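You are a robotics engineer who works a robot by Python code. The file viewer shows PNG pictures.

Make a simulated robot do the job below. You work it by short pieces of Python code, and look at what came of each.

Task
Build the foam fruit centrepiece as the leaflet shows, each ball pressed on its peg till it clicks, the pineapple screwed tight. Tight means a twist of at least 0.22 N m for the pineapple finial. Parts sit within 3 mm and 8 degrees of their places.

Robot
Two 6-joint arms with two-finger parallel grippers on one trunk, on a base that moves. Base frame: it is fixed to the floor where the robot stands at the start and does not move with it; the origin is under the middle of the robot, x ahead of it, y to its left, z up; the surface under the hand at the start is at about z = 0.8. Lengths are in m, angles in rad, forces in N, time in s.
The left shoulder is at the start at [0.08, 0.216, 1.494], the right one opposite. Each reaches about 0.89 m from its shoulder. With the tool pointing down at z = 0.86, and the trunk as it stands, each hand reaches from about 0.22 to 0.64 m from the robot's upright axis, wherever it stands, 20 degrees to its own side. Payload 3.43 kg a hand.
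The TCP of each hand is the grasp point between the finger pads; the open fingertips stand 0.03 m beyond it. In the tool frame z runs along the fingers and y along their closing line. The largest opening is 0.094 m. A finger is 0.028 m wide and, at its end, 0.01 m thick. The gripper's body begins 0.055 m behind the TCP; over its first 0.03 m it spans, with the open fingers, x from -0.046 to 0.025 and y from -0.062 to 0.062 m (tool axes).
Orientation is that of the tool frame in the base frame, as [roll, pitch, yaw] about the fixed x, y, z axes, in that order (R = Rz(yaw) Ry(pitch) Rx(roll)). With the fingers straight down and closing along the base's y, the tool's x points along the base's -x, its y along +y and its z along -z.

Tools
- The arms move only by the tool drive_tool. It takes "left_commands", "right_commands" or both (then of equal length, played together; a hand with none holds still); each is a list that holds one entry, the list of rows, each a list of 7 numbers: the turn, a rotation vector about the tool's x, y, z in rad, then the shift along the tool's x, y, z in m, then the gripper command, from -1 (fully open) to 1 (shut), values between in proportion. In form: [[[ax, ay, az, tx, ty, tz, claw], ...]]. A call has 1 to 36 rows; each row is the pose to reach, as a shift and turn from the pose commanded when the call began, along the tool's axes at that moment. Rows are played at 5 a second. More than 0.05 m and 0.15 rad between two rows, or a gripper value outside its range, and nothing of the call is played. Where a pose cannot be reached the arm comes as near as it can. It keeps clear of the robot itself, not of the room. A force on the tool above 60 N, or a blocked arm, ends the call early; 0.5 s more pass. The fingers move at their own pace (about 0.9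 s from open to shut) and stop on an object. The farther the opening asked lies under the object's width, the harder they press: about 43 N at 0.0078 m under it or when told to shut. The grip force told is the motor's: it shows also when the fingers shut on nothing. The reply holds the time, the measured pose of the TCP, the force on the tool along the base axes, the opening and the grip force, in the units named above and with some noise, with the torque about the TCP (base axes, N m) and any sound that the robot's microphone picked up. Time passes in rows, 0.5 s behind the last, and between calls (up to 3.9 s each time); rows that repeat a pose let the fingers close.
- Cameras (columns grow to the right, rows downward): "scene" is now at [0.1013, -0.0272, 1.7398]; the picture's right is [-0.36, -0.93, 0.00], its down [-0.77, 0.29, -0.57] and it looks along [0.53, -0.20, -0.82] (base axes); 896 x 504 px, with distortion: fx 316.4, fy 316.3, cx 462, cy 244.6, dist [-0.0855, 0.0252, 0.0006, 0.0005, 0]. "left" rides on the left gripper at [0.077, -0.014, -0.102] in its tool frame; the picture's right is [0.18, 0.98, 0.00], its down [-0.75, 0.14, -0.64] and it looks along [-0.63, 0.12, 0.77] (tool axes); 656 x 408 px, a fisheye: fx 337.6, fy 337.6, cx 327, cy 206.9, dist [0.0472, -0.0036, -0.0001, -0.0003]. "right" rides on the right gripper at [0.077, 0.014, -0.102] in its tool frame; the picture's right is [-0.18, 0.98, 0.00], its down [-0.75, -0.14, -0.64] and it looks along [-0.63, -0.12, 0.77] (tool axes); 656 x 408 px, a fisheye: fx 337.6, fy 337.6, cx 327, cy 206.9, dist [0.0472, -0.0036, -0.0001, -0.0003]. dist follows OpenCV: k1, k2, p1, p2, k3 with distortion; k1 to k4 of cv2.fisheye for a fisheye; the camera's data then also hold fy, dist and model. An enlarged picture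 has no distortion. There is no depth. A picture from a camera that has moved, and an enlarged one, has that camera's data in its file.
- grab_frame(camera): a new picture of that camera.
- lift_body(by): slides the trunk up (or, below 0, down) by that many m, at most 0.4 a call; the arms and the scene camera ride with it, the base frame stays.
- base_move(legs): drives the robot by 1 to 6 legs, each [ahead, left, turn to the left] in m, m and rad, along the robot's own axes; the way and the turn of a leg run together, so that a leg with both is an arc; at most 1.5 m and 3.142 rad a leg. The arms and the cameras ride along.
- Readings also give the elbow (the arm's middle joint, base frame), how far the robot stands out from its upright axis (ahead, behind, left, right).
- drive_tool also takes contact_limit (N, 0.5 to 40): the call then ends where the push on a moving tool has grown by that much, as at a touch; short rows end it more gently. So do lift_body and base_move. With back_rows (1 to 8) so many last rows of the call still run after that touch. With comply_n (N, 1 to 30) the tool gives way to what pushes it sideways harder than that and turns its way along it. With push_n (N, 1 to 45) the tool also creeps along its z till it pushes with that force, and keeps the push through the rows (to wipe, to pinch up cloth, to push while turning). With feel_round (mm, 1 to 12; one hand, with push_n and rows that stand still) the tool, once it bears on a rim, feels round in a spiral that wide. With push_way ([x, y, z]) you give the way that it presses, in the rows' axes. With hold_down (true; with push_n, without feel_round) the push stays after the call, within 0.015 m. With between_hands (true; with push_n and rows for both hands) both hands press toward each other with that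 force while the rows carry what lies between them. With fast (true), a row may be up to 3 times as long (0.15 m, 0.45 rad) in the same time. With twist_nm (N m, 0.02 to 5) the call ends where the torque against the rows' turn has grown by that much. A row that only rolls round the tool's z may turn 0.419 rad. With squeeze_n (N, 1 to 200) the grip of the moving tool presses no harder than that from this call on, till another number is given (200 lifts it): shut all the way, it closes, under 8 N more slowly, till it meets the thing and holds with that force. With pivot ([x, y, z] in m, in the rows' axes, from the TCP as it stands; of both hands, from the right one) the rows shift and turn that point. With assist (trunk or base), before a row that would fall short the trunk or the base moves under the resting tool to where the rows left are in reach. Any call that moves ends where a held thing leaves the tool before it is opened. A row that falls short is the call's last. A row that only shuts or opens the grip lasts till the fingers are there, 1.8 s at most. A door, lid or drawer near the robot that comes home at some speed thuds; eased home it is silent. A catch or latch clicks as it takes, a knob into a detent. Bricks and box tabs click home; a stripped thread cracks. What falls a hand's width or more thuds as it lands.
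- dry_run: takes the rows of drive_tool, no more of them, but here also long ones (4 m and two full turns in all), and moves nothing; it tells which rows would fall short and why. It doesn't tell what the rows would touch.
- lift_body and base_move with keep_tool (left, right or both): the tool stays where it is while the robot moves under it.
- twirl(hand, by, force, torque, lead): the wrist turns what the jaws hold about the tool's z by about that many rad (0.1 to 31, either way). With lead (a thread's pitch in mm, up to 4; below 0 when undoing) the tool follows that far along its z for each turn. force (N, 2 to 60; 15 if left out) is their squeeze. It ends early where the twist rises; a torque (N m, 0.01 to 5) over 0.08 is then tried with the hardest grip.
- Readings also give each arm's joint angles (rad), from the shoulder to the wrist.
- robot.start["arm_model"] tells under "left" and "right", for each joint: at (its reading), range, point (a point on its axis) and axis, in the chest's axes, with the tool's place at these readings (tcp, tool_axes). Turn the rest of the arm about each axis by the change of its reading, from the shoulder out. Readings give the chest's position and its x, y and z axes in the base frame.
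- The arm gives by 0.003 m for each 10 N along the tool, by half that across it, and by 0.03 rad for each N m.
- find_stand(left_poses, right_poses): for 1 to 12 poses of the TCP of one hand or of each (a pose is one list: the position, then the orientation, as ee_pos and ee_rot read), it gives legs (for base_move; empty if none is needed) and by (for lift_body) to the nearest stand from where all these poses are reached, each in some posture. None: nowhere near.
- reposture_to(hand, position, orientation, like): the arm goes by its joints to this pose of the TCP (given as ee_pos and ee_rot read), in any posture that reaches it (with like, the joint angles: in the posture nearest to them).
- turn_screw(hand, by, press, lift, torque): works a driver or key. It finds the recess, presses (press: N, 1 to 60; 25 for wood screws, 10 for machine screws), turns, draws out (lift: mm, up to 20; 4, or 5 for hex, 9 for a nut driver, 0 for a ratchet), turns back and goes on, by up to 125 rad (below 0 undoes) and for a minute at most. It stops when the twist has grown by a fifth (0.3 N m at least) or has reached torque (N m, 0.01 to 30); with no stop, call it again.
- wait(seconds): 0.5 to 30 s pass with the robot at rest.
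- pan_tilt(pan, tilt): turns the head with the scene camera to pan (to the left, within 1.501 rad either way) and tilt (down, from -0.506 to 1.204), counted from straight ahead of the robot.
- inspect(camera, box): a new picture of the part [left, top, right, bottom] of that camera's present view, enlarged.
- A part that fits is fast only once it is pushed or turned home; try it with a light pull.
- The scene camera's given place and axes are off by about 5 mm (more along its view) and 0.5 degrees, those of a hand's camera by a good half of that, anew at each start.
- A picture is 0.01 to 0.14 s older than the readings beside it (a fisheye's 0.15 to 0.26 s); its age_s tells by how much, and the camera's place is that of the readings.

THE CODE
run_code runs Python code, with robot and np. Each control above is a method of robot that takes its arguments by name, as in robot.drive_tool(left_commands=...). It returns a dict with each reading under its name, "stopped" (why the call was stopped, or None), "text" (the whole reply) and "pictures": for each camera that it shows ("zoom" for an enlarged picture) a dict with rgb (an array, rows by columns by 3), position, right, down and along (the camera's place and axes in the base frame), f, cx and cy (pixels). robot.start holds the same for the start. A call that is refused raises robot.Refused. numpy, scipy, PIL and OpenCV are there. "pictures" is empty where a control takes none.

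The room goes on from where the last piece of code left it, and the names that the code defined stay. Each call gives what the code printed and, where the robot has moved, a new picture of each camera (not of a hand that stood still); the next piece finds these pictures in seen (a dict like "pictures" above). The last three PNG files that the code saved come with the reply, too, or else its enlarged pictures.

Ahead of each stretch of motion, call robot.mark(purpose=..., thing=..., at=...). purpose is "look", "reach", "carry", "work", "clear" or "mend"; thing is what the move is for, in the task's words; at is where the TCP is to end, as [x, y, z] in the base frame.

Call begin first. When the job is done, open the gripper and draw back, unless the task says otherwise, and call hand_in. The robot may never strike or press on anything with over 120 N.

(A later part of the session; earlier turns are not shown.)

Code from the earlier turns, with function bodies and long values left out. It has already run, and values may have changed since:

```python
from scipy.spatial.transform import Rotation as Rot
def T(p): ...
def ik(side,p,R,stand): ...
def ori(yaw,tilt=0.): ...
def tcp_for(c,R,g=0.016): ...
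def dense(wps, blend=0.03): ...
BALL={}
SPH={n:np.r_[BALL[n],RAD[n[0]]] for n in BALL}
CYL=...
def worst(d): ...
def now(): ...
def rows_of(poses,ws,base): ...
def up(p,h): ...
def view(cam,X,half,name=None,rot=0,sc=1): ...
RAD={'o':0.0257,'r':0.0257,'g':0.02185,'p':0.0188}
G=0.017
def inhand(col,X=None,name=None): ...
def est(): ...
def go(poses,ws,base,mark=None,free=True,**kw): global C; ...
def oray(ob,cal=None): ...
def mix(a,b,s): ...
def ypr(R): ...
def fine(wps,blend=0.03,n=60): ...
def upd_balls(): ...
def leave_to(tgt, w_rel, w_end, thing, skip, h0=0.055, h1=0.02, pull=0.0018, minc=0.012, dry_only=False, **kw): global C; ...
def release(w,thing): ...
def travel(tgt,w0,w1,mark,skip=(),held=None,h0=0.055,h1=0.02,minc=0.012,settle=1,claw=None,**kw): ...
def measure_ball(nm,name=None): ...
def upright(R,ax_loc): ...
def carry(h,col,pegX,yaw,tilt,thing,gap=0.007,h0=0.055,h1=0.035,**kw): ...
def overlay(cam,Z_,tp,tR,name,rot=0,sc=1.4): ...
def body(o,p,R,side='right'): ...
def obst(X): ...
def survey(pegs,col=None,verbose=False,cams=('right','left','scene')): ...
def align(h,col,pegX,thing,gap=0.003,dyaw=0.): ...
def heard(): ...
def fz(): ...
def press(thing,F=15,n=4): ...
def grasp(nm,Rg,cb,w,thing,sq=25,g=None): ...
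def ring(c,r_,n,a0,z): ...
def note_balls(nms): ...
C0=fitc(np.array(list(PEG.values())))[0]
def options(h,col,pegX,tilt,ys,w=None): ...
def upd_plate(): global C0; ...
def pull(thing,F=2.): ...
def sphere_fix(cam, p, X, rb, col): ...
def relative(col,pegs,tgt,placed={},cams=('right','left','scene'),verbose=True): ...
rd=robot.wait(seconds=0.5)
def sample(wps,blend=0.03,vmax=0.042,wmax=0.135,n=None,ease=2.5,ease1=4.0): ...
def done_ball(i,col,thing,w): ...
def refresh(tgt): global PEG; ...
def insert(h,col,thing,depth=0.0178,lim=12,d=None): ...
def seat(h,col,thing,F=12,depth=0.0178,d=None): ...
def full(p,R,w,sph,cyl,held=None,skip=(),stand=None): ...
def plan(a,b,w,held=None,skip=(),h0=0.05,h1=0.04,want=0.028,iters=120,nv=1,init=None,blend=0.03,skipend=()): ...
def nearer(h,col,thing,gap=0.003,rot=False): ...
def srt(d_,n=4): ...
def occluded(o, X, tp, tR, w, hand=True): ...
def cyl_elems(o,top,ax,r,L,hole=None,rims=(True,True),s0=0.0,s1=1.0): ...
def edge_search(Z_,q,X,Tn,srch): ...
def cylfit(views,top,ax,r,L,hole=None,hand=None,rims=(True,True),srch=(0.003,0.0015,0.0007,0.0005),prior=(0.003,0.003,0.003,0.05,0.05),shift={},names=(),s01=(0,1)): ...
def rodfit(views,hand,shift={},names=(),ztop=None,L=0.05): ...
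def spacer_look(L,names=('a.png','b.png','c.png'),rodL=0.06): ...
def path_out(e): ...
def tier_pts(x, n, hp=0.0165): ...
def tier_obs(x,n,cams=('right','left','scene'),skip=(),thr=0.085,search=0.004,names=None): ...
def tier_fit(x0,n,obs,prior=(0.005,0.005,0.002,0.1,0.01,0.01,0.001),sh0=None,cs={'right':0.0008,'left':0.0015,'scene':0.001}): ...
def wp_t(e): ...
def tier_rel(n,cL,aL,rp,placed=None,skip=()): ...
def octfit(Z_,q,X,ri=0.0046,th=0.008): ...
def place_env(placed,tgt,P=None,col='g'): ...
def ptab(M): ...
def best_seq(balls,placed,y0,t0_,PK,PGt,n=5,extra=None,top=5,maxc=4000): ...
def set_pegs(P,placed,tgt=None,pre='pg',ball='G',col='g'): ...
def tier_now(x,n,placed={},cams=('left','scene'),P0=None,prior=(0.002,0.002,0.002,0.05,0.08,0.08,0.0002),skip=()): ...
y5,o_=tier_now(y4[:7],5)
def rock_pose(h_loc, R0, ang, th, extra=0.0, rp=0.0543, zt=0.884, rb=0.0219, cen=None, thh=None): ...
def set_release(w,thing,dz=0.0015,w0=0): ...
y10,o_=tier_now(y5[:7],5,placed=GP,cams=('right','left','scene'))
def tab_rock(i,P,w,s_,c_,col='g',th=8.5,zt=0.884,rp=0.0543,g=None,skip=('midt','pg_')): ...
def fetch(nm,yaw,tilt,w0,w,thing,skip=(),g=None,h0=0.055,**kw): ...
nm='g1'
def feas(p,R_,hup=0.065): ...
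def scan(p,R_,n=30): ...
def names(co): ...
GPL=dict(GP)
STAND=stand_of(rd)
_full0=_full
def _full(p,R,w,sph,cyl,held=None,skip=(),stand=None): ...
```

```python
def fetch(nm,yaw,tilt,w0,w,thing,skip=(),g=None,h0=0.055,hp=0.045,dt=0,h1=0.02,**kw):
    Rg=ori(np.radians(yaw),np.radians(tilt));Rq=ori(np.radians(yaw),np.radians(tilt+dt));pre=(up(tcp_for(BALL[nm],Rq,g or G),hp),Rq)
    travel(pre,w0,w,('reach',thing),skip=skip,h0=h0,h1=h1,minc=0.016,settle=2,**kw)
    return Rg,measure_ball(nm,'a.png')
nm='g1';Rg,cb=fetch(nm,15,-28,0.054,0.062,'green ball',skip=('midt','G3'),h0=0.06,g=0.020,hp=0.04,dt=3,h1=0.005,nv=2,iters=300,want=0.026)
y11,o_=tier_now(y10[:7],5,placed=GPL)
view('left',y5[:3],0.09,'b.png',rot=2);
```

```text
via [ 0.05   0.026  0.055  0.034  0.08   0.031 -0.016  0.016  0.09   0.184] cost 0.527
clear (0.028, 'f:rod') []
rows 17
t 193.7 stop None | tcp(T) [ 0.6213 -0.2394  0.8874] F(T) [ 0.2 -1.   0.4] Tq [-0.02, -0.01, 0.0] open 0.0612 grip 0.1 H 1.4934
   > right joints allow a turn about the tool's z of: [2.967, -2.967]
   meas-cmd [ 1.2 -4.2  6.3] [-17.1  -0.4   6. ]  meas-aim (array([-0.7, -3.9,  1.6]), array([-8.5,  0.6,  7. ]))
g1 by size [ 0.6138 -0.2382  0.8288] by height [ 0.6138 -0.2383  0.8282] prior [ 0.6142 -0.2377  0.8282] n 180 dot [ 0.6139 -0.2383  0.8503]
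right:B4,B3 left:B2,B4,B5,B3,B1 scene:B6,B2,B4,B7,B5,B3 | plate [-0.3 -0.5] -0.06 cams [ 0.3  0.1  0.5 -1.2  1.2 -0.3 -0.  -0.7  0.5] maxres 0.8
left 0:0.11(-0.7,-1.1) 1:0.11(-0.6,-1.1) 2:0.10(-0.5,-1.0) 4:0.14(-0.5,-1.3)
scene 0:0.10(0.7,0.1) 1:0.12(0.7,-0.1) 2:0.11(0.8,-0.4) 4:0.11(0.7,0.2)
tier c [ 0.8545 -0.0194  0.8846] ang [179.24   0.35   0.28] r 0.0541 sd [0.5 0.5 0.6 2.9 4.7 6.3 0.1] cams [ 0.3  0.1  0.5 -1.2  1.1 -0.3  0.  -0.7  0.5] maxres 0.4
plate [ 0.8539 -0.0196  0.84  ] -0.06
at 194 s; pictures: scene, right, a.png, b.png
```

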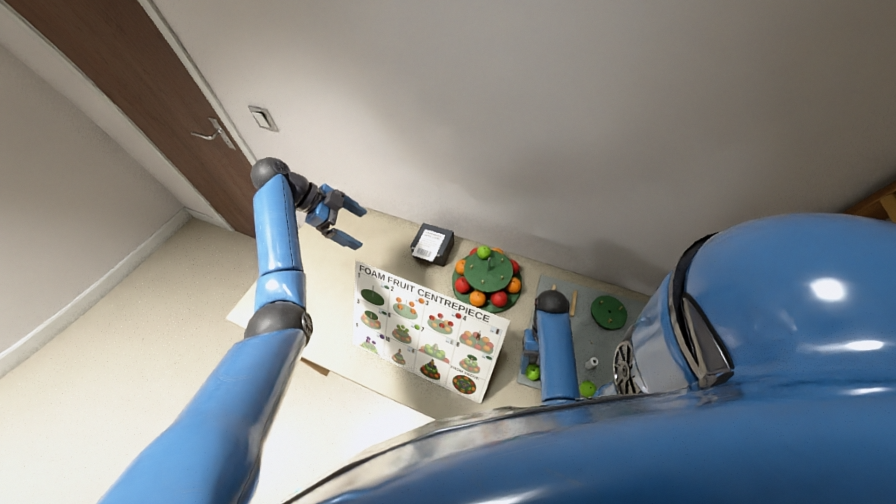

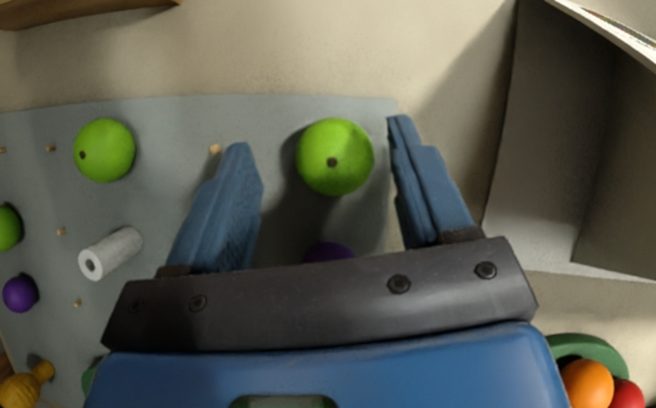

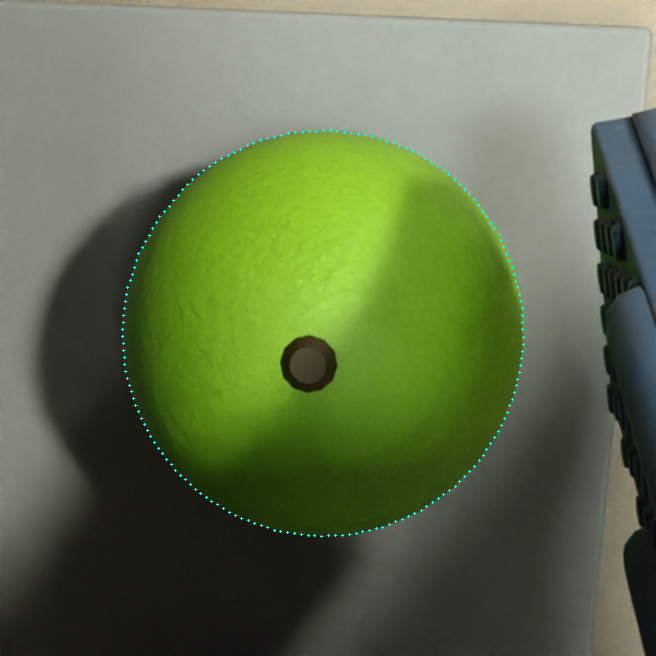

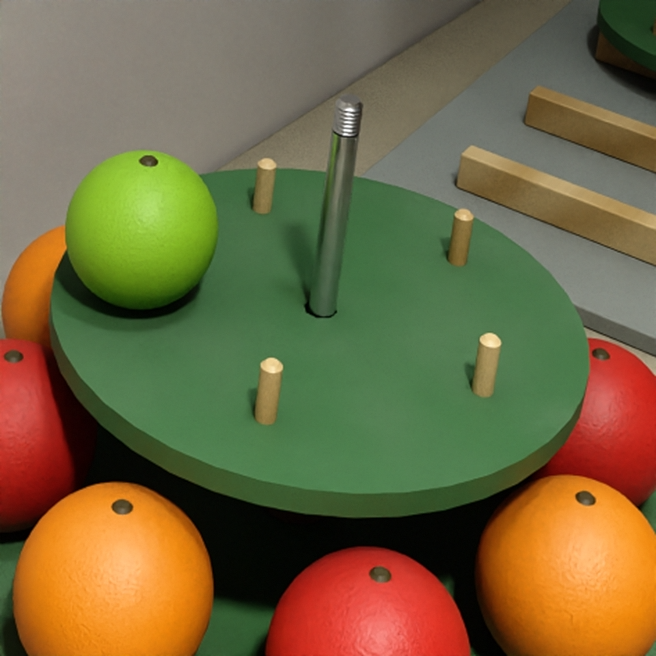

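```python
def ball3d(X,col,sh,cams=('left','scene')):
    A=np.zeros((3,3));b=np.zeros(3);out=[];ds=[]
    for c in cams:
        k_=('right','left','scene').index(c);Z_=view(c,X,RAD[col]*1.6);s_=sphere_fix(c,Z_,X,RAD[col],col)
        if s_ is None or s_['n']<40: continue
        M=np.eye(3)-np.outer(s_['d'],s_['d']);A+=M;b+=M@(s_['o']-sh[3*k_:3*k_+3]);out.append((c,s_['n']))
    return (np.linalg.solve(A,b) if len(out)>1 else None),out
MP=tier_pts(np.r_[y11[:2],0.8845,y11[3],0,0,0.0541],5);set_pegs(MP,GPL,0)
print(ball3d(up(MP[3],0.005),'g',y11[7:]),MP[3])
h=grasp(nm,Rg,cb,0.062,'green ball',g=0.020)
def options2(h,i,P,tilt,ys,w,col='g',zt=0.8845,rp=0.0541,th=8.5,skip=('midt',)):
    ang=np.arctan2(*(P[i][:2]-C0)[::-1]);own=tuple(k for k in SPH if k[0]==('G' if col=='g' else 'P'))
    for y in ys:
        R_=upright(ori(np.radians(y),np.radians(tilt)),h['tR'].T@h['axis'])
        print(y,srt(full(*rock_pose(h['loc'],R_,ang,0,rp=rp,zt=zt,rb=RAD[col]),w,SPH,CYL))[:3],srt(full(*rock_pose(h['loc'],R_,ang,np.radians(th),0.001,rp=rp,zt=zt,rb=RAD[col]),2*RAD[col],SPH,CYL,skip=skip+own))[:3])
options2(h,0,MP,-28,(0,5,10),0.052)
```

```text
(array([0.8989, 0.0115, 0.9049]), [('left', 167), ('scene', 167)]) [0.8987 0.0118 0.901 ]
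clear (0.03, 'q6') []
t 196.9 stop None | tcp(T) [ 0.624  -0.2344  0.8466] F(T) [-1.9 -1.   1.9] Tq [-0.06, 0.12, 0.03] open 0.042 grip 25.5 H 1.4945
   > right joints allow a turn about the tool's z of: [2.967, -2.967]
   meas-cmd [ 2.4 -3.   6.4] [-10.3  -2.3   7.5]  meas-aim (array([1.2, 1.8, 0.2]), array([ 6.7, -1.9,  1.5]))
held [ 0.6147 -0.2364  0.8293] loc [ 0.4  0.  20. ] axis [ 0.0041 -0.0078  1.0045] 139
0 [(0.022, 'h:rod'), (0.025, 'f:midt'), (0.035, 'f:rod')] [(0.022, 'leaf'), (0.023, 'h:rod'), (0.038, 'f:rod')]
5 [(0.022, 'h:rod'), (0.025, 'f:midt'), (0.031, 'f:rod')] [(0.02, 'h:rod'), (0.024, 'leaf'), (0.034, 'f:rod')]
10 [(0.022, 'h:rod'), (0.025, 'f:midt'), (0.027, 'f:rod')] [(0.021, 'h:rod'), (0.025, 'leaf'), (0.031, 'f:rod')]
at 197 s; pictures: scene, right, 3489_zoom.png, 3491_zoom.png, 3498_zoom.png
```

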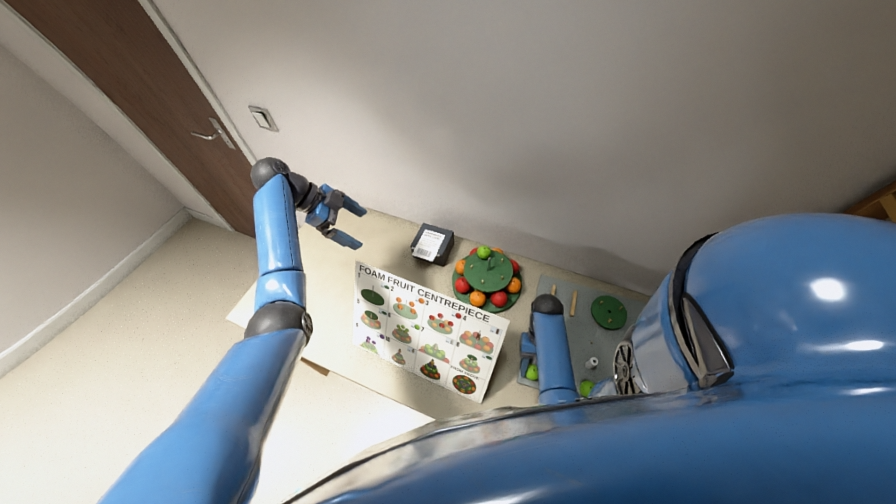

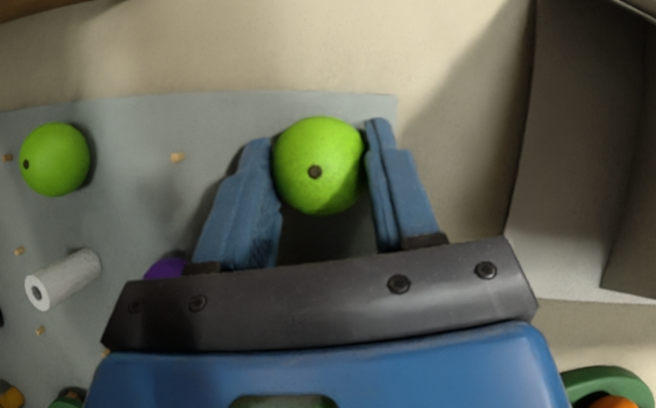

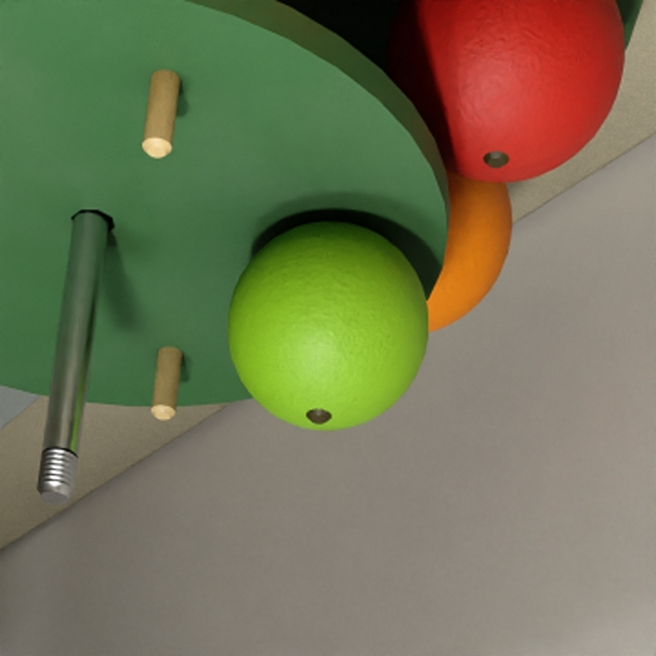

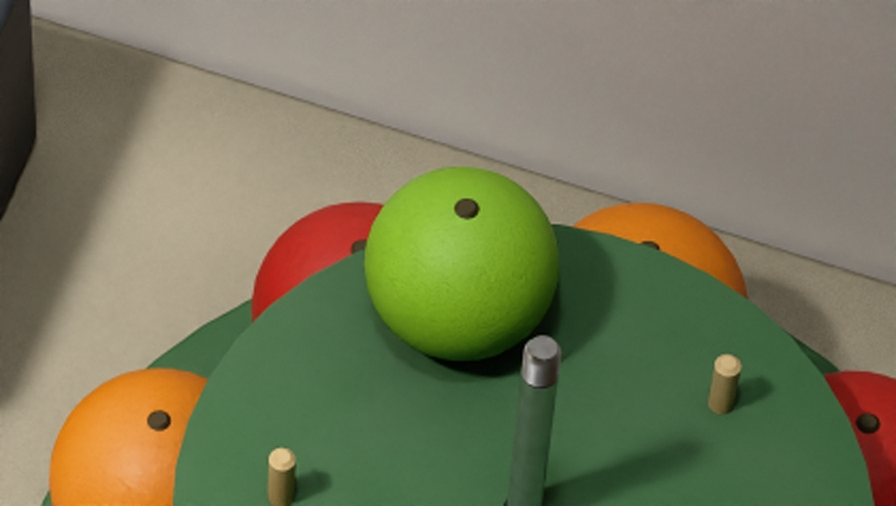

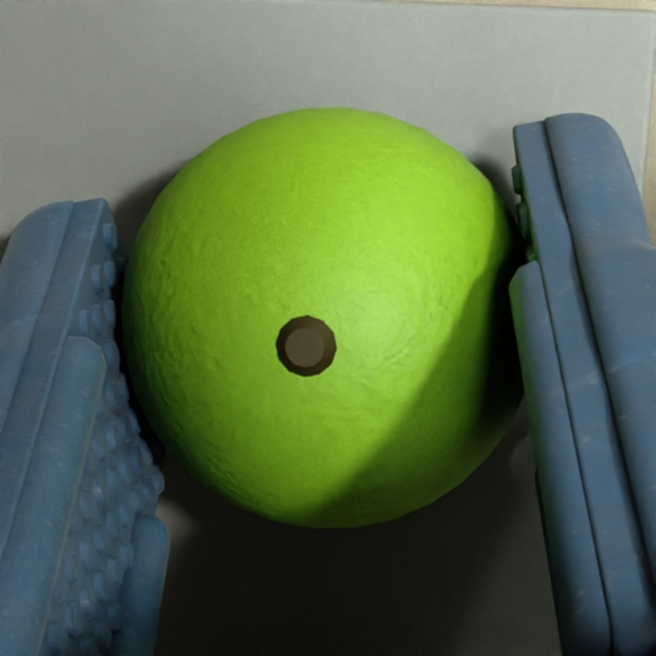

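```python
GPL[3]=('g',0.9053)
carry(h,'g',MP[0],5,-28,'green ball',gap=0.010,h0=0.025,h1=0.015,settle=2,minc=0.018,nv=2,iters=300,want=0.028)
o_,h=relative('g',MP,0,GPL);view('left',up(MP[0],0.02),0.08,'b.png',rot=2);view('right',MP[0],0.06,'a.png');
```

```text
seat (0.021, 'h:rod')
via [ 0.035 -0.03   0.009 -0.163  0.155  0.061  0.001  0.005 -0.169  0.211] cost 0.478
clear (0.025, 'q6') []
rows 14
t 200.2 stop None | tcp(T) [ 0.8108 -0.0197  0.9522] F(T) [-0.5  0.3  0.6] Tq [-0.02, -0.01, 0.0] open 0.042 grip 25.5 H 1.4944
   > right joints allow a turn about the tool's z of: [2.443, -3.491]
   meas-cmd [ 2.8 -0.8  2.5] [-13.   -0.8   4.6]  meas-aim (array([ 0.9, -1.1,  1.4]), array([-3.9, -0.1,  4.4]))
right:held left:0,2,4,B3,held scene:1,4,held | plate [ 0.7 -0.2] 0.04 cams [ 0.4  0.3  0.1 -0.8 -0.1 -1.  -0.1 -0.5 -0.1] maxres 1.1
off [-0.2 -1.4] +- [0.4 0.5] gap 11.4 axis [0.001 0.008] loc [ 0.4 -0.  19.8]
at 200 s; pictures: scene, right, b.png, a.png
```

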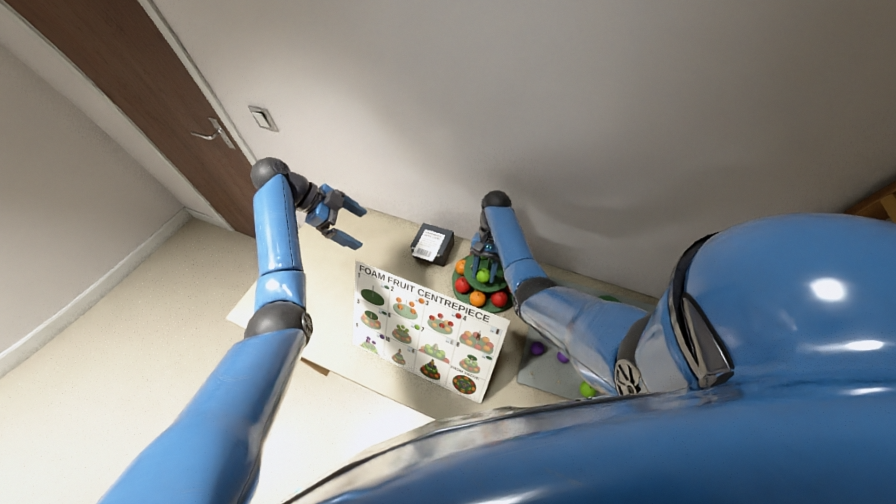

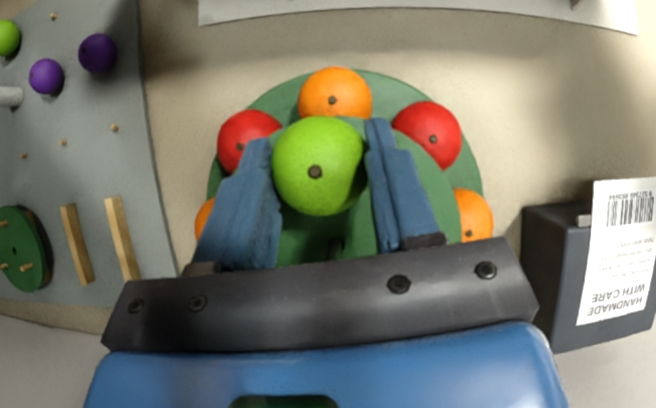

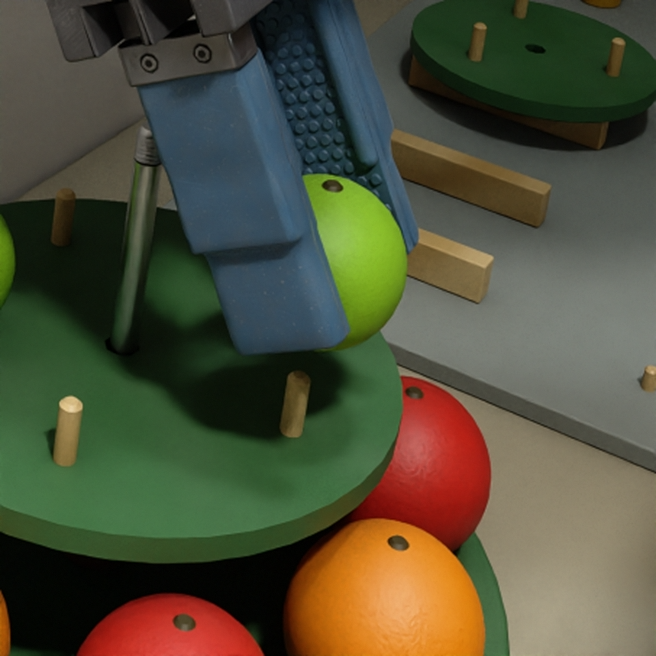

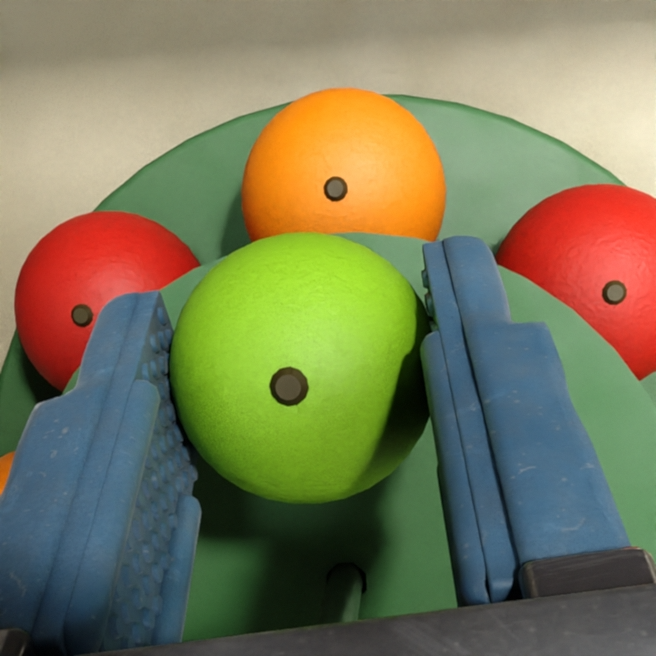

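```python
def rock_in(h,P,i,col,thing,rp=0.0541,lim=7,arc=((2,0),(4.2,0),(6.4,0),(8.3,0.0003),(8.3,0.0014)),cen0=None):
    cur=now();rb=RAD[col];ang=np.arctan2(*(P[i][:2]-np.mean([X[:2] for X in P.values()],0))[::-1]);er=np.array([np.cos(ang),np.sin(ang)])
    loc=cur[1].T@(h['cb']-cur[0]);R0=upright(cur[1],cur[1].T@h['axis']) if h['axis'] is not None and np.linalg.norm(h['axis'][:2])<0.1 else cur[1]
    K=dict(rp=rp,zt=h['peg'][2]-0.0165,rb=rb,cen=h['peg'][:2]-rp*er);h['rock']=(loc,R0,ang,K)
    p0=rock_pose(loc,R0,ang,0,0,**K);tot=cur[0][2]-p0[0][2];n=int(np.ceil(tot/0.0045));zs=np.r_[tot-0.001,np.linspace(tot,0,n+1)[1:]]
    path=[(up(p0[0],z),R0) for z in zs]+[rock_pose(loc,R0,ang,np.radians(t),e,**K) for t,e in arc]
    go(path,0,cur,('work','press the %s on its peg'%thing),free=False,contact_limit=lim)
    hh=inhand(col);print('ball below level seat',round((p0[0]+R0@loc-hh['c'])[2]*1000,1),'loc',(hh['loc']*1000).round(1),'axis',None if hh['axis'] is None else hh['axis'].round(3),'HEARD',heard());h['hh']=hh
    return 'snap' in heard()
def rock_back(h,thing,lift=0.002,t0=7.0):
    cur=now();loc,R0,ang,K=h['rock']
    path=[rock_pose(loc,R0,ang,np.radians(t),e,thh=np.radians(t2),**K) for t,t2,e in((t0,t0-1,0),(t0*0.6,t0*0.55,0),(1.5,1,0),(0,-0.7,-lift/2),(0,-0.7,-lift),(0,-0.7,-lift))]
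    go(path,0,cur,('work','light pull on the %s'%thing),free=False);print('mean F',fz().round(1),heard())
ok=rock_in(h,MP,0,'g','green ball')
view('left',up(MP[0],0.0),0.09,'b.png',rot=2);
```

```text
t 203.1 stop None | tcp(T) [ 0.8038 -0.0171  0.9189] F(T) [ 0.2  0.5 -0.5] Tq [0.0, 0.03, 0.0] open 0.042 grip 24.9 H 1.4945
   > right joints allow a turn about the tool's z of: [2.443, -3.491]
   meas-cmd [ 1.8 -2.   2.7] [-13.1   2.2   4. ]  meas-aim (array([-1.1, -0.8,  0.3]), array([-0.1,  3. , -0.6]))
ball below level seat 7.5 loc [ 0.4 -0.  19.9] axis [-0.143  0.001  0.994] HEARD
at 203 s; pictures: scene, right, b.png
```

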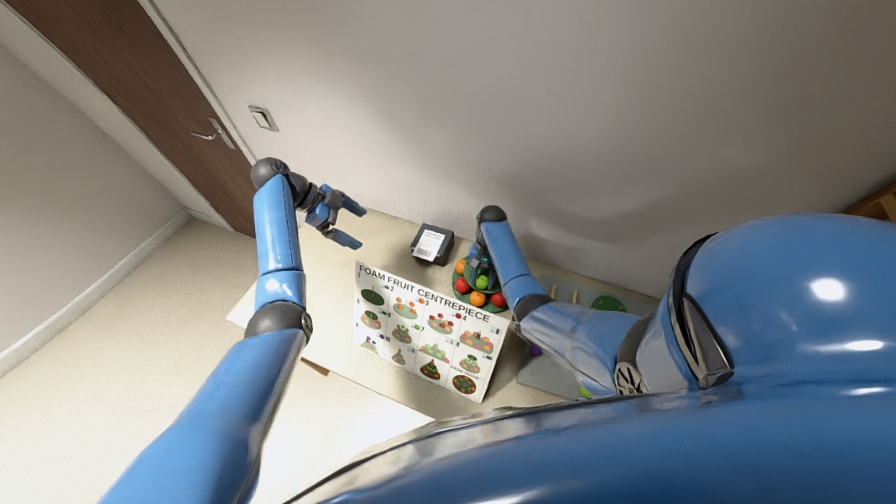

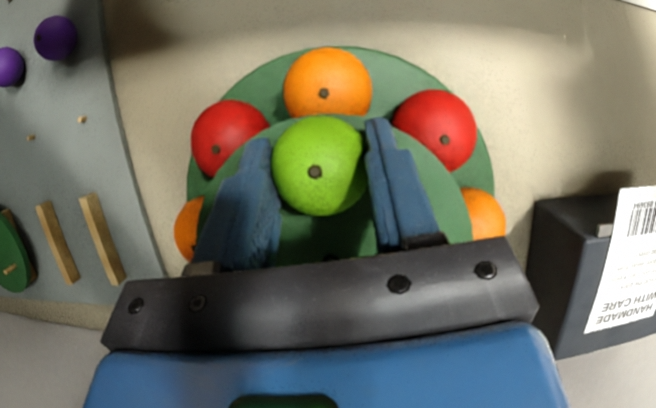

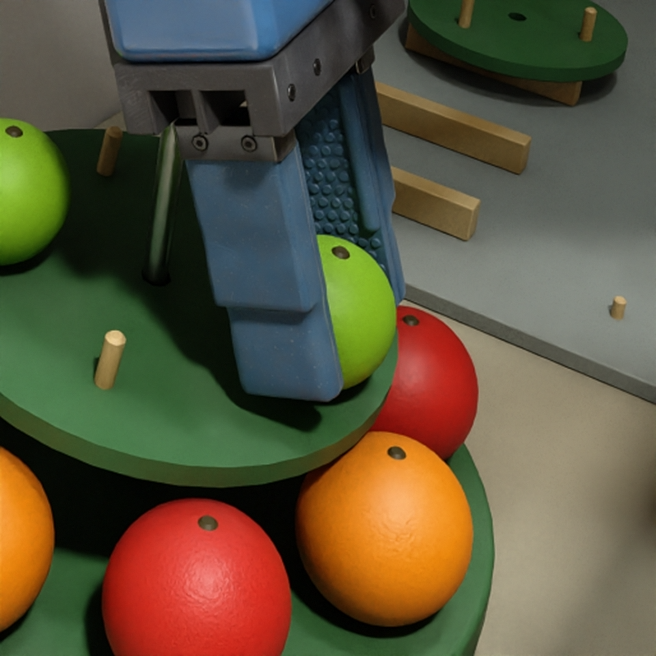

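```python
def rock_more(h,col,thing,d=0.0025,lim=7,dth=1.0):
    cur=now();loc,R0,ang,K=h['rock'];er=np.array([np.cos(ang),np.sin(ang),0]);et=np.cross([0,0,1],er);ax=np.array([0,0,-1.]);c=cur[0]+cur[1]@loc;path=[]
    for s in(0.4,0.75,1):
        R_=Rot.from_rotvec(et*np.radians(dth*s)).as_matrix()@cur[1];path.append((c+ax*d*s-R_@loc,R_))
    print(srt(full(*path[-1],2*RAD[col],SPH,CYL,skip=('midt','topt'))))
    go(path,0,cur,('work','press the %s on its peg'%thing),free=False,contact_limit=lim)
    hh=inhand(col);print('sank',round((c-hh['c'])[2]*1000,1),'loc',(hh['loc']*1000).round(1),'axis',None if hh['axis'] is None else hh['axis'].round(3),'HEARD',heard());h['hh']=hh
    return 'snap' in heard()
ok=rock_more(h,'g','green ball')
view('left',up(MP[0],0.0),0.09,'b.png',rot=2);
```

```text
[(0.02, 'h:rod'), (0.022, 'leaf'), (0.034, 'f:rod'), (0.049, 'f:brown')]
t 203.9 stop None | tcp(T) [ 0.8045 -0.0177  0.9173] F(T) [-1.3 -1.   3.1] Tq [-0.05, -0.1, -0.01] open 0.042 grip 25.2 H 1.4945
   > right joints allow a turn about the tool's z of: [2.443, -3.491]
   > heard: snap
   meas-cmd [ 1.6 -0.2  4.6] [-14.6   2.3   5.5]  meas-aim (array([-0.2,  1.9,  1.9]), array([-1.4,  0.1,  1.6]))
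sank 0.5 loc [ 0.4 -0.  19.9] axis [-0.161  0.002  0.992] HEARD snap
at 204 s; pictures: scene, b.png
```

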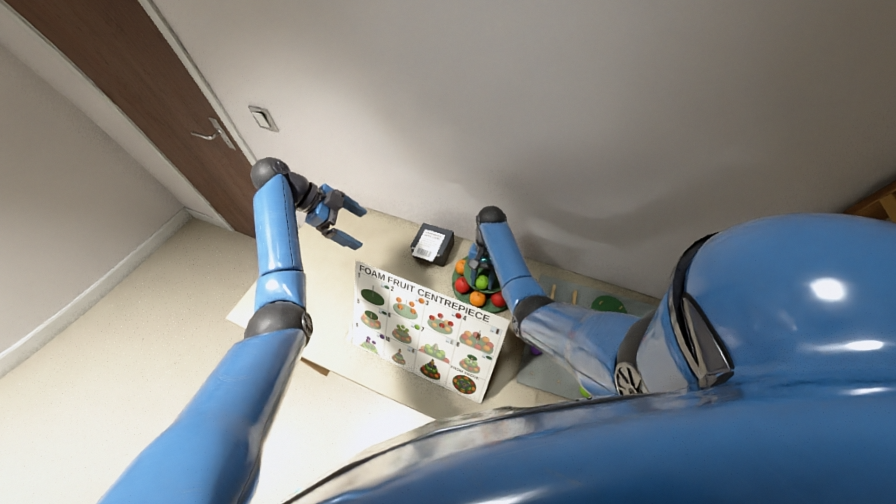

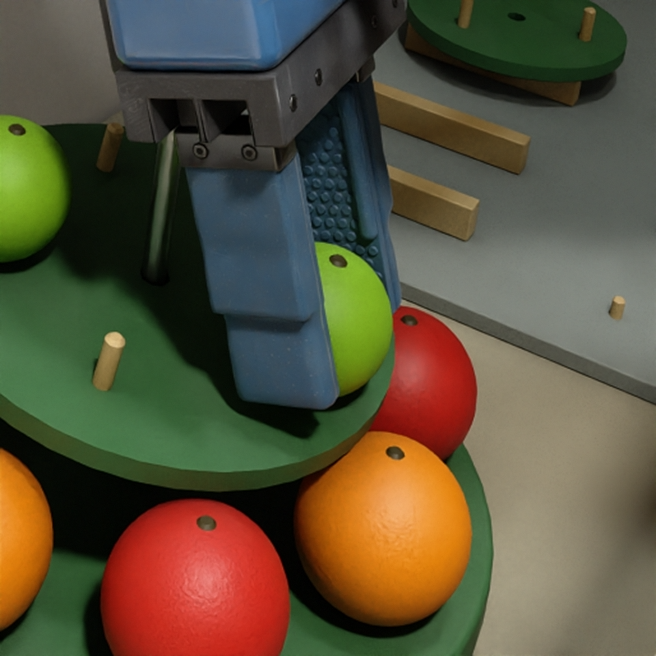

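```python
def rock_back(h,thing,lift=0.002,t0=7.5):
    cur=now();loc,R0,ang,K=h['rock'];f_=T(rd['right_force']);base=(cur[0]-np.array([0.0003,0.0003,0.00053])*np.r_[f_[:2],max(0,f_[2])],cur[1])
    path=[rock_pose(loc,R0,ang,np.radians(t),e,thh=np.radians(t2),**K) for t,t2,e in((t0,t0-0.7,0),(t0*0.6,t0*0.55,0),(1.5,1,0),(0,-0.7,-lift/2),(0,-0.7,-lift),(0,-0.7,-lift))]
    go(path,0,base,('work','light pull on the %s'%thing),free=False);print('mean F',fz().round(1),heard())
rock_back(h,'green ball')
GPL[0]=('g',0.9053)
y12,o_=tier_now(y11[:7],5,placed=GPL,cams=('right','left','scene'));print(inhand('g')['c'])
view('left',up(MP[0],0.0),0.09,'b.png',rot=2);
```

```text
t 205.4 stop None | tcp(T) [ 0.8094 -0.019   0.925 ] F(T) [-0.3  0.2 -1.2] Tq [-0.01, 0.05, 0.02] open 0.042 grip 24.8 H 1.4944
   > right joints allow a turn about the tool's z of: [2.443, -3.491]
   meas-cmd [1.8 0.1 3.1] [-10.1   1.   -1.3]  meas-aim (array([-0.1, -0.2,  0.1]), array([ 4.5, -1.3, -6.8]))
mean F [-0.3  0.2 -1.2] 
right:B4,B5,B3 left:B2,B4,B5,B3,B1 scene:B2,B4,B5,B3 | plate [-0.1  0.2] -0.08 cams [ 0.4  0.6  0.5 -1.4  0.7 -0.1 -0.1 -1.1  0. ] maxres 1.1
right -1:0.00(4.9,1.1) -2:0.00(-4.5,2.3) -4:0.03(5.1,3.0)
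left -1:0.01(-3.0,3.4) 2:0.11(-0.6,-0.7) 4:0.15(-1.0,0.5)
scene 1:0.16(1.5,-0.4) -2:0.01(1.2,1.4) 4:0.10(1.3,-0.9)
tier c [ 0.8546 -0.0194  0.8856] ang [179.37   0.83   1.08] r 0.0541 sd [ 0.7  0.6  0.7  3.9 11.  17.1  0.2] cams [ 0.4  0.6  0.5 -1.5  0.7 -0.1  0.  -1.1  0.1] maxres 0.5
plate [ 0.8541 -0.0188  0.84  ] -0.08
[ 0.8015 -0.0186  0.9083]
at 206 s; pictures: scene, right, b.png
```

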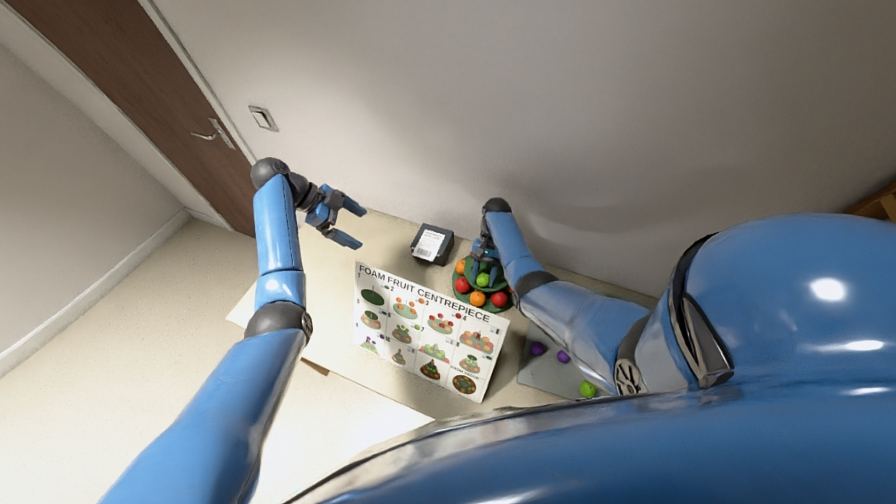

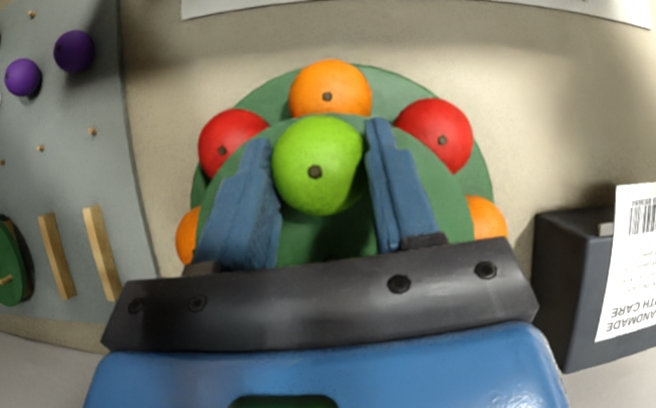

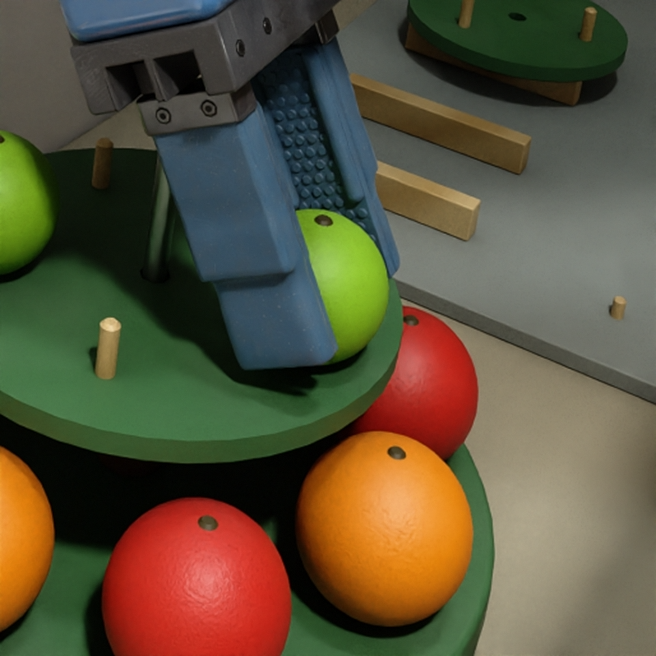

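```python
set_release(0.054,'green ball',dz=0.0018);set_pegs(MP,GPL)
for y,t in((-30,-24),(-20,-24),(-30,-26),(-20,-26),(-40,-26)):
    R_=ori(np.radians(y),np.radians(t));p_=tcp_for(BALL['g2'],R_,0.019);print(y,t,srt(full(p_,R_,0.062,SPH,CYL,skip=('g2',)))[:3],srt(full(up(p_,0.04),R_,0.062,SPH,CYL,skip=('g2',)))[:3])
for y in(-60,-70,-80,-90):
    R_=ori(np.radians(y),np.radians(-25));ang=np.radians(179.2+72);lc=np.array([0,0,0.019])
    print(y,srt(full(*rock_pose(lc,R_,ang,0),0.052,SPH,CYL,skip=('pg1',)))[:3],srt(full(*rock_pose(lc,R_,ang,np.radians(9.3),0.002),0.044,SPH,CYL,skip=('pg1','midt')))[:3])
```

```text
meas-cmd [ 2.2 -0.8  3.5] [-12.2   2.1  -0. ]  meas-aim (array([ 0.4, -0.9,  0.4]), array([-2.1,  1.1,  1.2]))
released 0.054 [-0.2  0.8 -0.2] None
-30 -24 [(0.025, 'self'), (0.03, 'f:white'), (0.033, 'h:white')] [(0.015, 'self'), (0.034, 'q6'), (0.046, 'f:white')]
-20 -24 [(0.023, 'self'), (0.032, 'h:white'), (0.035, 'f:white')] [(0.014, 'self'), (0.036, 'q6'), (0.051, 'f:white')]
-30 -26 [(0.029, 'f:white'), (0.031, 'h:white'), (0.033, 'self')] [(0.023, 'self'), (0.026, 'q6'), (0.046, 'f:white')]
-20 -26 [(0.03, 'h:white'), (0.031, 'self'), (0.033, 'f:white')] [(0.021, 'self'), (0.028, 'q6'), (0.051, 'f:white')]
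-40 -26 [(0.022, 'f:white'), (0.033, 'self'), (0.038, 'h:white')] [(0.023, 'self'), (0.027, 'q6'), (0.039, 'f:white')]
-60 [(0.024, 'f:midt'), (0.025, 'f:rod'), (0.038, 'f:brown')] [(0.03, 'f:rod'), (0.036, 'f:brown'), (0.045, 'f:B5')]
-70 [(0.024, 'f:midt'), (0.031, 'f:rod'), (0.04, 'f:brown')] [(0.034, 'f:rod'), (0.038, 'f:brown'), (0.04, 'f:B5')]
-80 [(0.024, 'f:midt'), (0.036, 'f:rod'), (0.043, 'f:brown')] [(0.036, 'f:B5'), (0.04, 'f:rod'), (0.041, 'f:brown')]
-90 [(0.024, 'f:midt'), (0.038, 'f:G0'), (0.041, 'f:rod')] [(0.036, 'f:B5'), (0.043, 'f:rod'), (0.044, 'f:brown')]
at 206 s; pictures: scene, right
```

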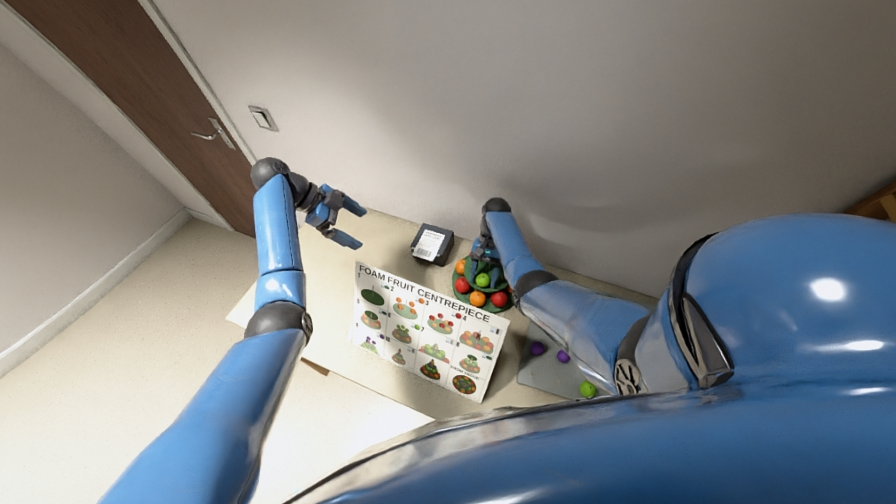

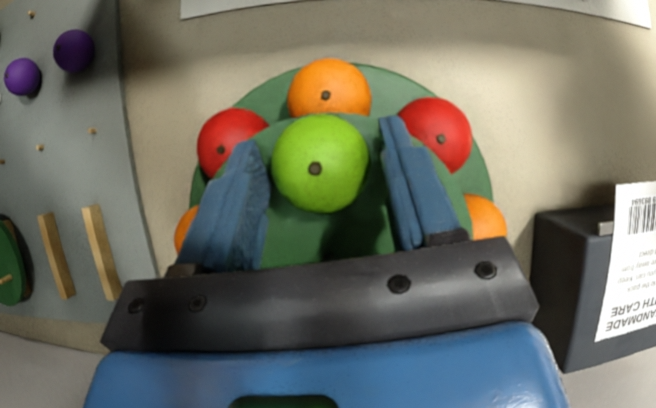

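```python
nm='g2';Rg,cb=fetch(nm,-28,-26,0.054,0.062,'green ball',skip=('midt','G0'),h0=0.055,g=0.019,hp=0.04,dt=0,h1=0.005,nv=2,iters=400,want=0.027)
y13,o_=tier_now(y11[:7],5,placed=GPL)
view('left',y5[:3],0.09,'b.png',rot=2);
```

```text
via [ 0.053 -0.054 -0.097 -0.322  0.219  0.092  0.048 -0.049 -0.182  0.089] cost 0.869
clear (0.014, 'q6') [(0.016, 'q6'), (0.014, 'q6'), (0.014, 'q6'), (0.016, 'q6')]
Traceback (most recent call last):
  File "code150", line 1, in <module>
    nm='g2';Rg,cb=fetch(nm,-28,-26,0.054,0.062,'green ball',skip=('midt','G0'),h0=0.055,g=0.019,hp=0.04,dt=0,h1=0.005,nv=2,iters=400,want=0.027)
                  ~~~~~^^^^^^^^^^^^^^^^^^^^^^^^^^^^^^^^^^^^^^^^^^^^^^^^^^^^^^^^^^^^^^^^^^^^^^^^^^^^^^^^^^^^^^^^^^^^^^^^^^^^^^^^^^^^^^^^^^^^^^^^^
  File "code143", line 3, in fetch
    travel(pre,w0,w,('reach',thing),skip=skip,h0=h0,h1=h1,minc=0.016,settle=2,**kw)
    ~~~~~~^^^^^^^^^^^^^^^^^^^^^^^^^^^^^^^^^^^^^^^^^^^^^^^^^^^^^^^^^^^^^^^^^^^^^^^^^
  File "code48", line 6, in travel
    if check(fine(W_),np.interp(np.linspace(0,n,60),np.arange(n),ws),held=held,skip=skip)<minc: raise RuntimeError('too close')
                                                                                                ^^^^^^^^^^^^^^^^^^^^^^^^^^^^^^^
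RuntimeError: too close
at 206 s; pictures: none, as the robot has not moved
```

```python
def plan(a,b,w,held=None,skip=(),h0=0.05,h1=0.04,want=0.028,iters=120,nv=1,init=None,blend=0.03,skipend=(),d0=0,d1=0,piv=0.018,seed=1):
    def lean(p,hh_,dd):
        R_=p[1]@Rot.from_rotvec([0,np.radians(dd),0]).as_matrix();y0,t0_=ypr(p[1])
        if dd and (ypr(R_)[1]-t0_)*dd<0: R_=p[1]@Rot.from_rotvec([0,-np.radians(dd),0]).as_matrix()
        return (up(p[0]+piv*p[1][:,2]-piv*R_[:,2],hh_),R_)
    A1=lean(a,h0,d0);B1=lean(b,h1,d1);ya,ta=ypr(A1[1]);yb,tb_=ypr(B1[1])
    def wps(x):
        out=[a,A1]
        for i in range(nv):
            s=(i+1)/(nv+1);v=x[5*i:5*i+5];out.append((A1[0]*(1-s)+B1[0]*s+v[:3],ori(ya*(1-s)+yb*s+v[3],ta*(1-s)+tb_*s+v[4])))
        return out+[B1,b]
    def cost(x,n=50):
        W_=wps(x);Pd,Rd,par=dense(W_,blend);idx=np.linspace(0,599,n).astype(int)[1:-1];Rm=Rd[idx].as_matrix()
        cl=np.array([min(full(Pd[i],R_,w,SPH,CYL,held,skip).values()) for i,R_ in zip(idx,Rm)])
        L=np.linalg.norm(np.diff(Pd,axis=0),axis=1).sum()+0.12*(Rd[:-1].inv()*Rd[1:]).magnitude().sum()
        v=np.maximum(0,want-cl);return L+v.max()*15+v.mean()*40
    x=np.zeros(5*nv) if init is None else np.array(init,float);c=cost(x);rng=np.random.default_rng(seed);sg=np.tile([0.025,0.025,0.025,0.15,0.1],nv)
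    for it in range(iters):
        y=x+rng.normal(size=5*nv)*sg*(1.3-1.15*it/iters)*(rng.random(5*nv)<0.5);cy=cost(y)
        if cy<c-1e-4: x,c=y,cy
    print('via',x.round(3),'cost',round(c,3));return wps(x)
nm='g2';Rg,cb=fetch(nm,-28,-26,0.054,0.062,'green ball',skip=('midt','G0'),h0=0.05,d0=11,g=0.019,hp=0.04,dt=0,h1=0.005,nv=2,iters=500,want=0.025,init=[0.04,-0.03,-0.02,0,0.05,0.07,0.02,-0.02,0,0.1])
y13,o_=tier_now(y11[:7],5,placed=GPL)
view('left',y5[:3],0.09,'b.png',rot=2);
```

```text
via [ 0.033  0.024 -0.015 -0.174 -0.037  0.035 -0.019 -0.039 -0.126 -0.031] cost 0.611
clear (0.022, 'h:rod') []
rows 18
t 210.4 stop None | tcp(T) [ 0.6291 -0.3981  0.8832] F(T) [-0.4  0.  -1. ] Tq [0.01, 0.0, 0.02] open 0.0619 grip 0.2 H 1.4944
   > right joints allow a turn about the tool's z of: [2.967, -2.793]
   meas-cmd [ 3.2 -2.   5.2] [-14.9  -4.9   5.7]  meas-aim (array([ 0.7, -0.7, -1.5]), array([-4.8, -4.2,  4.4]))
g2 by size [ 0.6229 -0.3931  0.8289] by height [ 0.623  -0.3932  0.8282] prior [ 0.6226 -0.3945  0.8282] n 180 dot [ 0.6229 -0.3932  0.8503]
right: left:B2,B4,B5,B3,B1 scene:B6,B2,B4,B7,B5,B3 | plate [-0.6 -0.5] -0.05 cams [-0.   0.  -0.  -0.9  1.3 -0.3  0.2 -0.7  0.6] maxres 0.9
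left -1:0.07(-0.6,-0.4) 2:0.10(-0.4,-1.1) 4:0.14(-0.5,-1.1)
scene 1:0.13(1.1,-0.1) 2:0.12(1.1,-0.2) 4:0.11(1.0,0.2)
tier c [ 0.8543 -0.0197  0.8847] ang [179.37   0.34   0.14] r 0.0541 sd [ 0.6  0.5  0.7  3.9  8.9 11.7  0.1] cams [-0.   0.  -0.  -0.9  1.3 -0.3  0.2 -0.7  0.6] maxres 0.3
plate [ 0.8536 -0.0196  0.84  ] -0.05
at 210 s; pictures: scene, right, a.png, b.png
```

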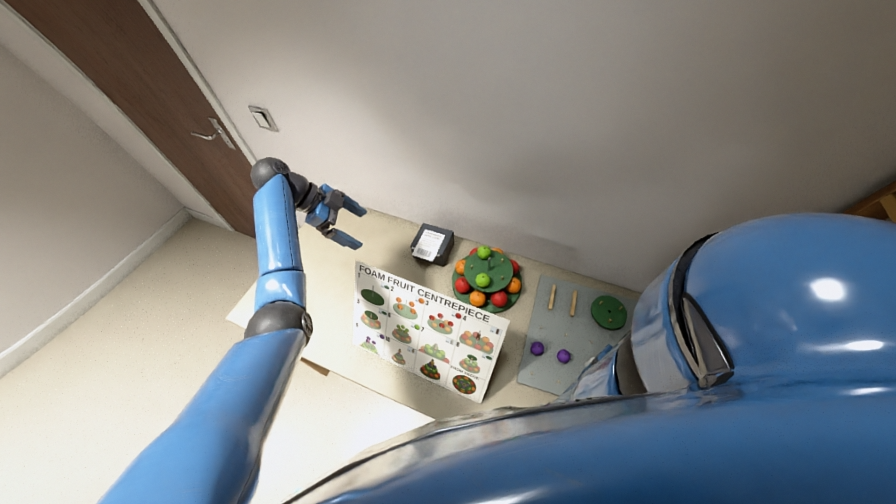

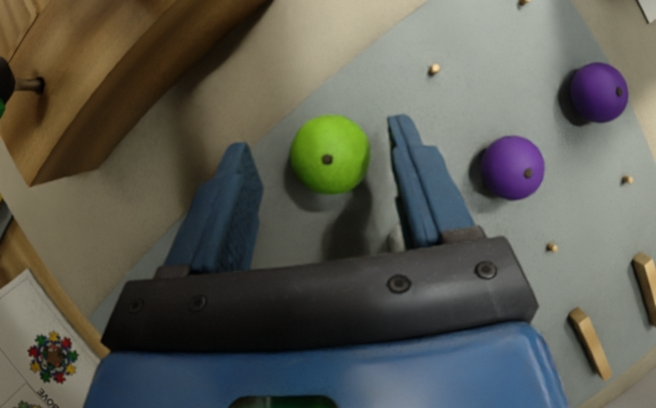

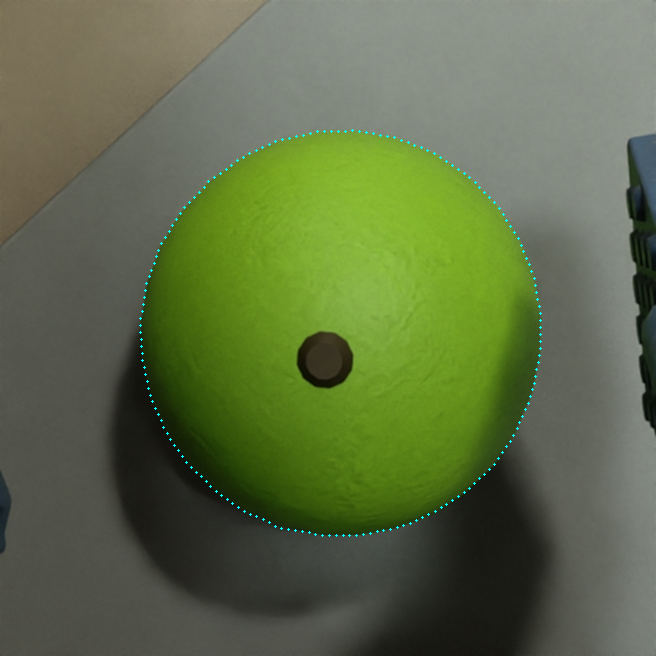

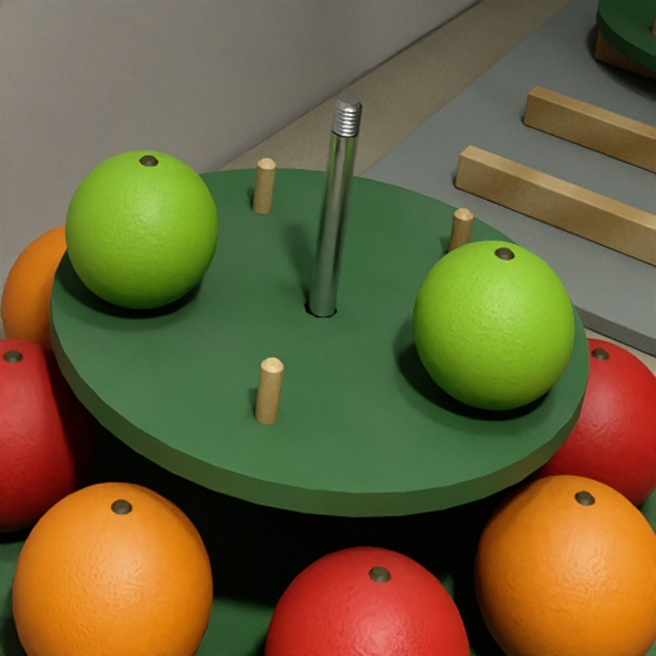

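```python
MP=tier_pts(np.r_[y13[:2],0.8845,y13[3],0,0,0.0541],5);set_pegs(MP,GPL,1)
print(ball3d(up(MP[0],0.005),'g',y13[7:]),MP[0])
h=grasp(nm,Rg,cb,0.062,'green ball',g=0.019)
options2(h,1,MP,-26,(-60,-70,-80,-90),0.052,th=9.5)
```

```text
(array([ 0.8001, -0.0193,  0.9052]), [('left', 176), ('scene', 179)]) [ 0.8002 -0.0191  0.901 ]
clear (0.022, 'self') []
t 213.0 stop None | tcp(T) [ 0.6307 -0.3971  0.8476] F(T) [-0.1  0.9  1.1] Tq [0.01, 0.05, 0.0] open 0.0423 grip 25.3 H 1.4944
   > right joints allow a turn about the tool's z of: [2.967, -2.793]
   meas-cmd [ 1.6 -1.4  5.6] [-11.8   1.    1.2]  meas-aim (array([-1.8,  1.1,  0.4]), array([ 3.2,  5.8, -4.5]))
held [ 0.621  -0.3919  0.8288] loc [-0.2 -0.  19.7] axis [-0.0003 -0.0011  1.0046] 139
-60 [(0.025, 'f:rod'), (0.026, 'f:midt'), (0.039, 'f:brown')] [(0.03, 'f:rod'), (0.039, 'f:brown'), (0.048, 'f:B5')]
-70 [(0.026, 'f:midt'), (0.031, 'f:rod'), (0.041, 'f:brown')] [(0.034, 'f:rod'), (0.041, 'f:brown'), (0.043, 'f:B5')]
-80 [(0.026, 'f:midt'), (0.036, 'f:rod'), (0.044, 'f:brown')] [(0.04, 'f:B5'), (0.04, 'f:rod'), (0.043, 'f:brown')]
-90 [(0.026, 'f:midt'), (0.036, 'f:G0'), (0.041, 'f:rod')] [(0.04, 'f:B5'), (0.044, 'f:rod'), (0.046, 'f:brown')]
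at 213 s; pictures: scene, right, 3714_zoom.png, 3716_zoom.png, 3723_zoom.png
```

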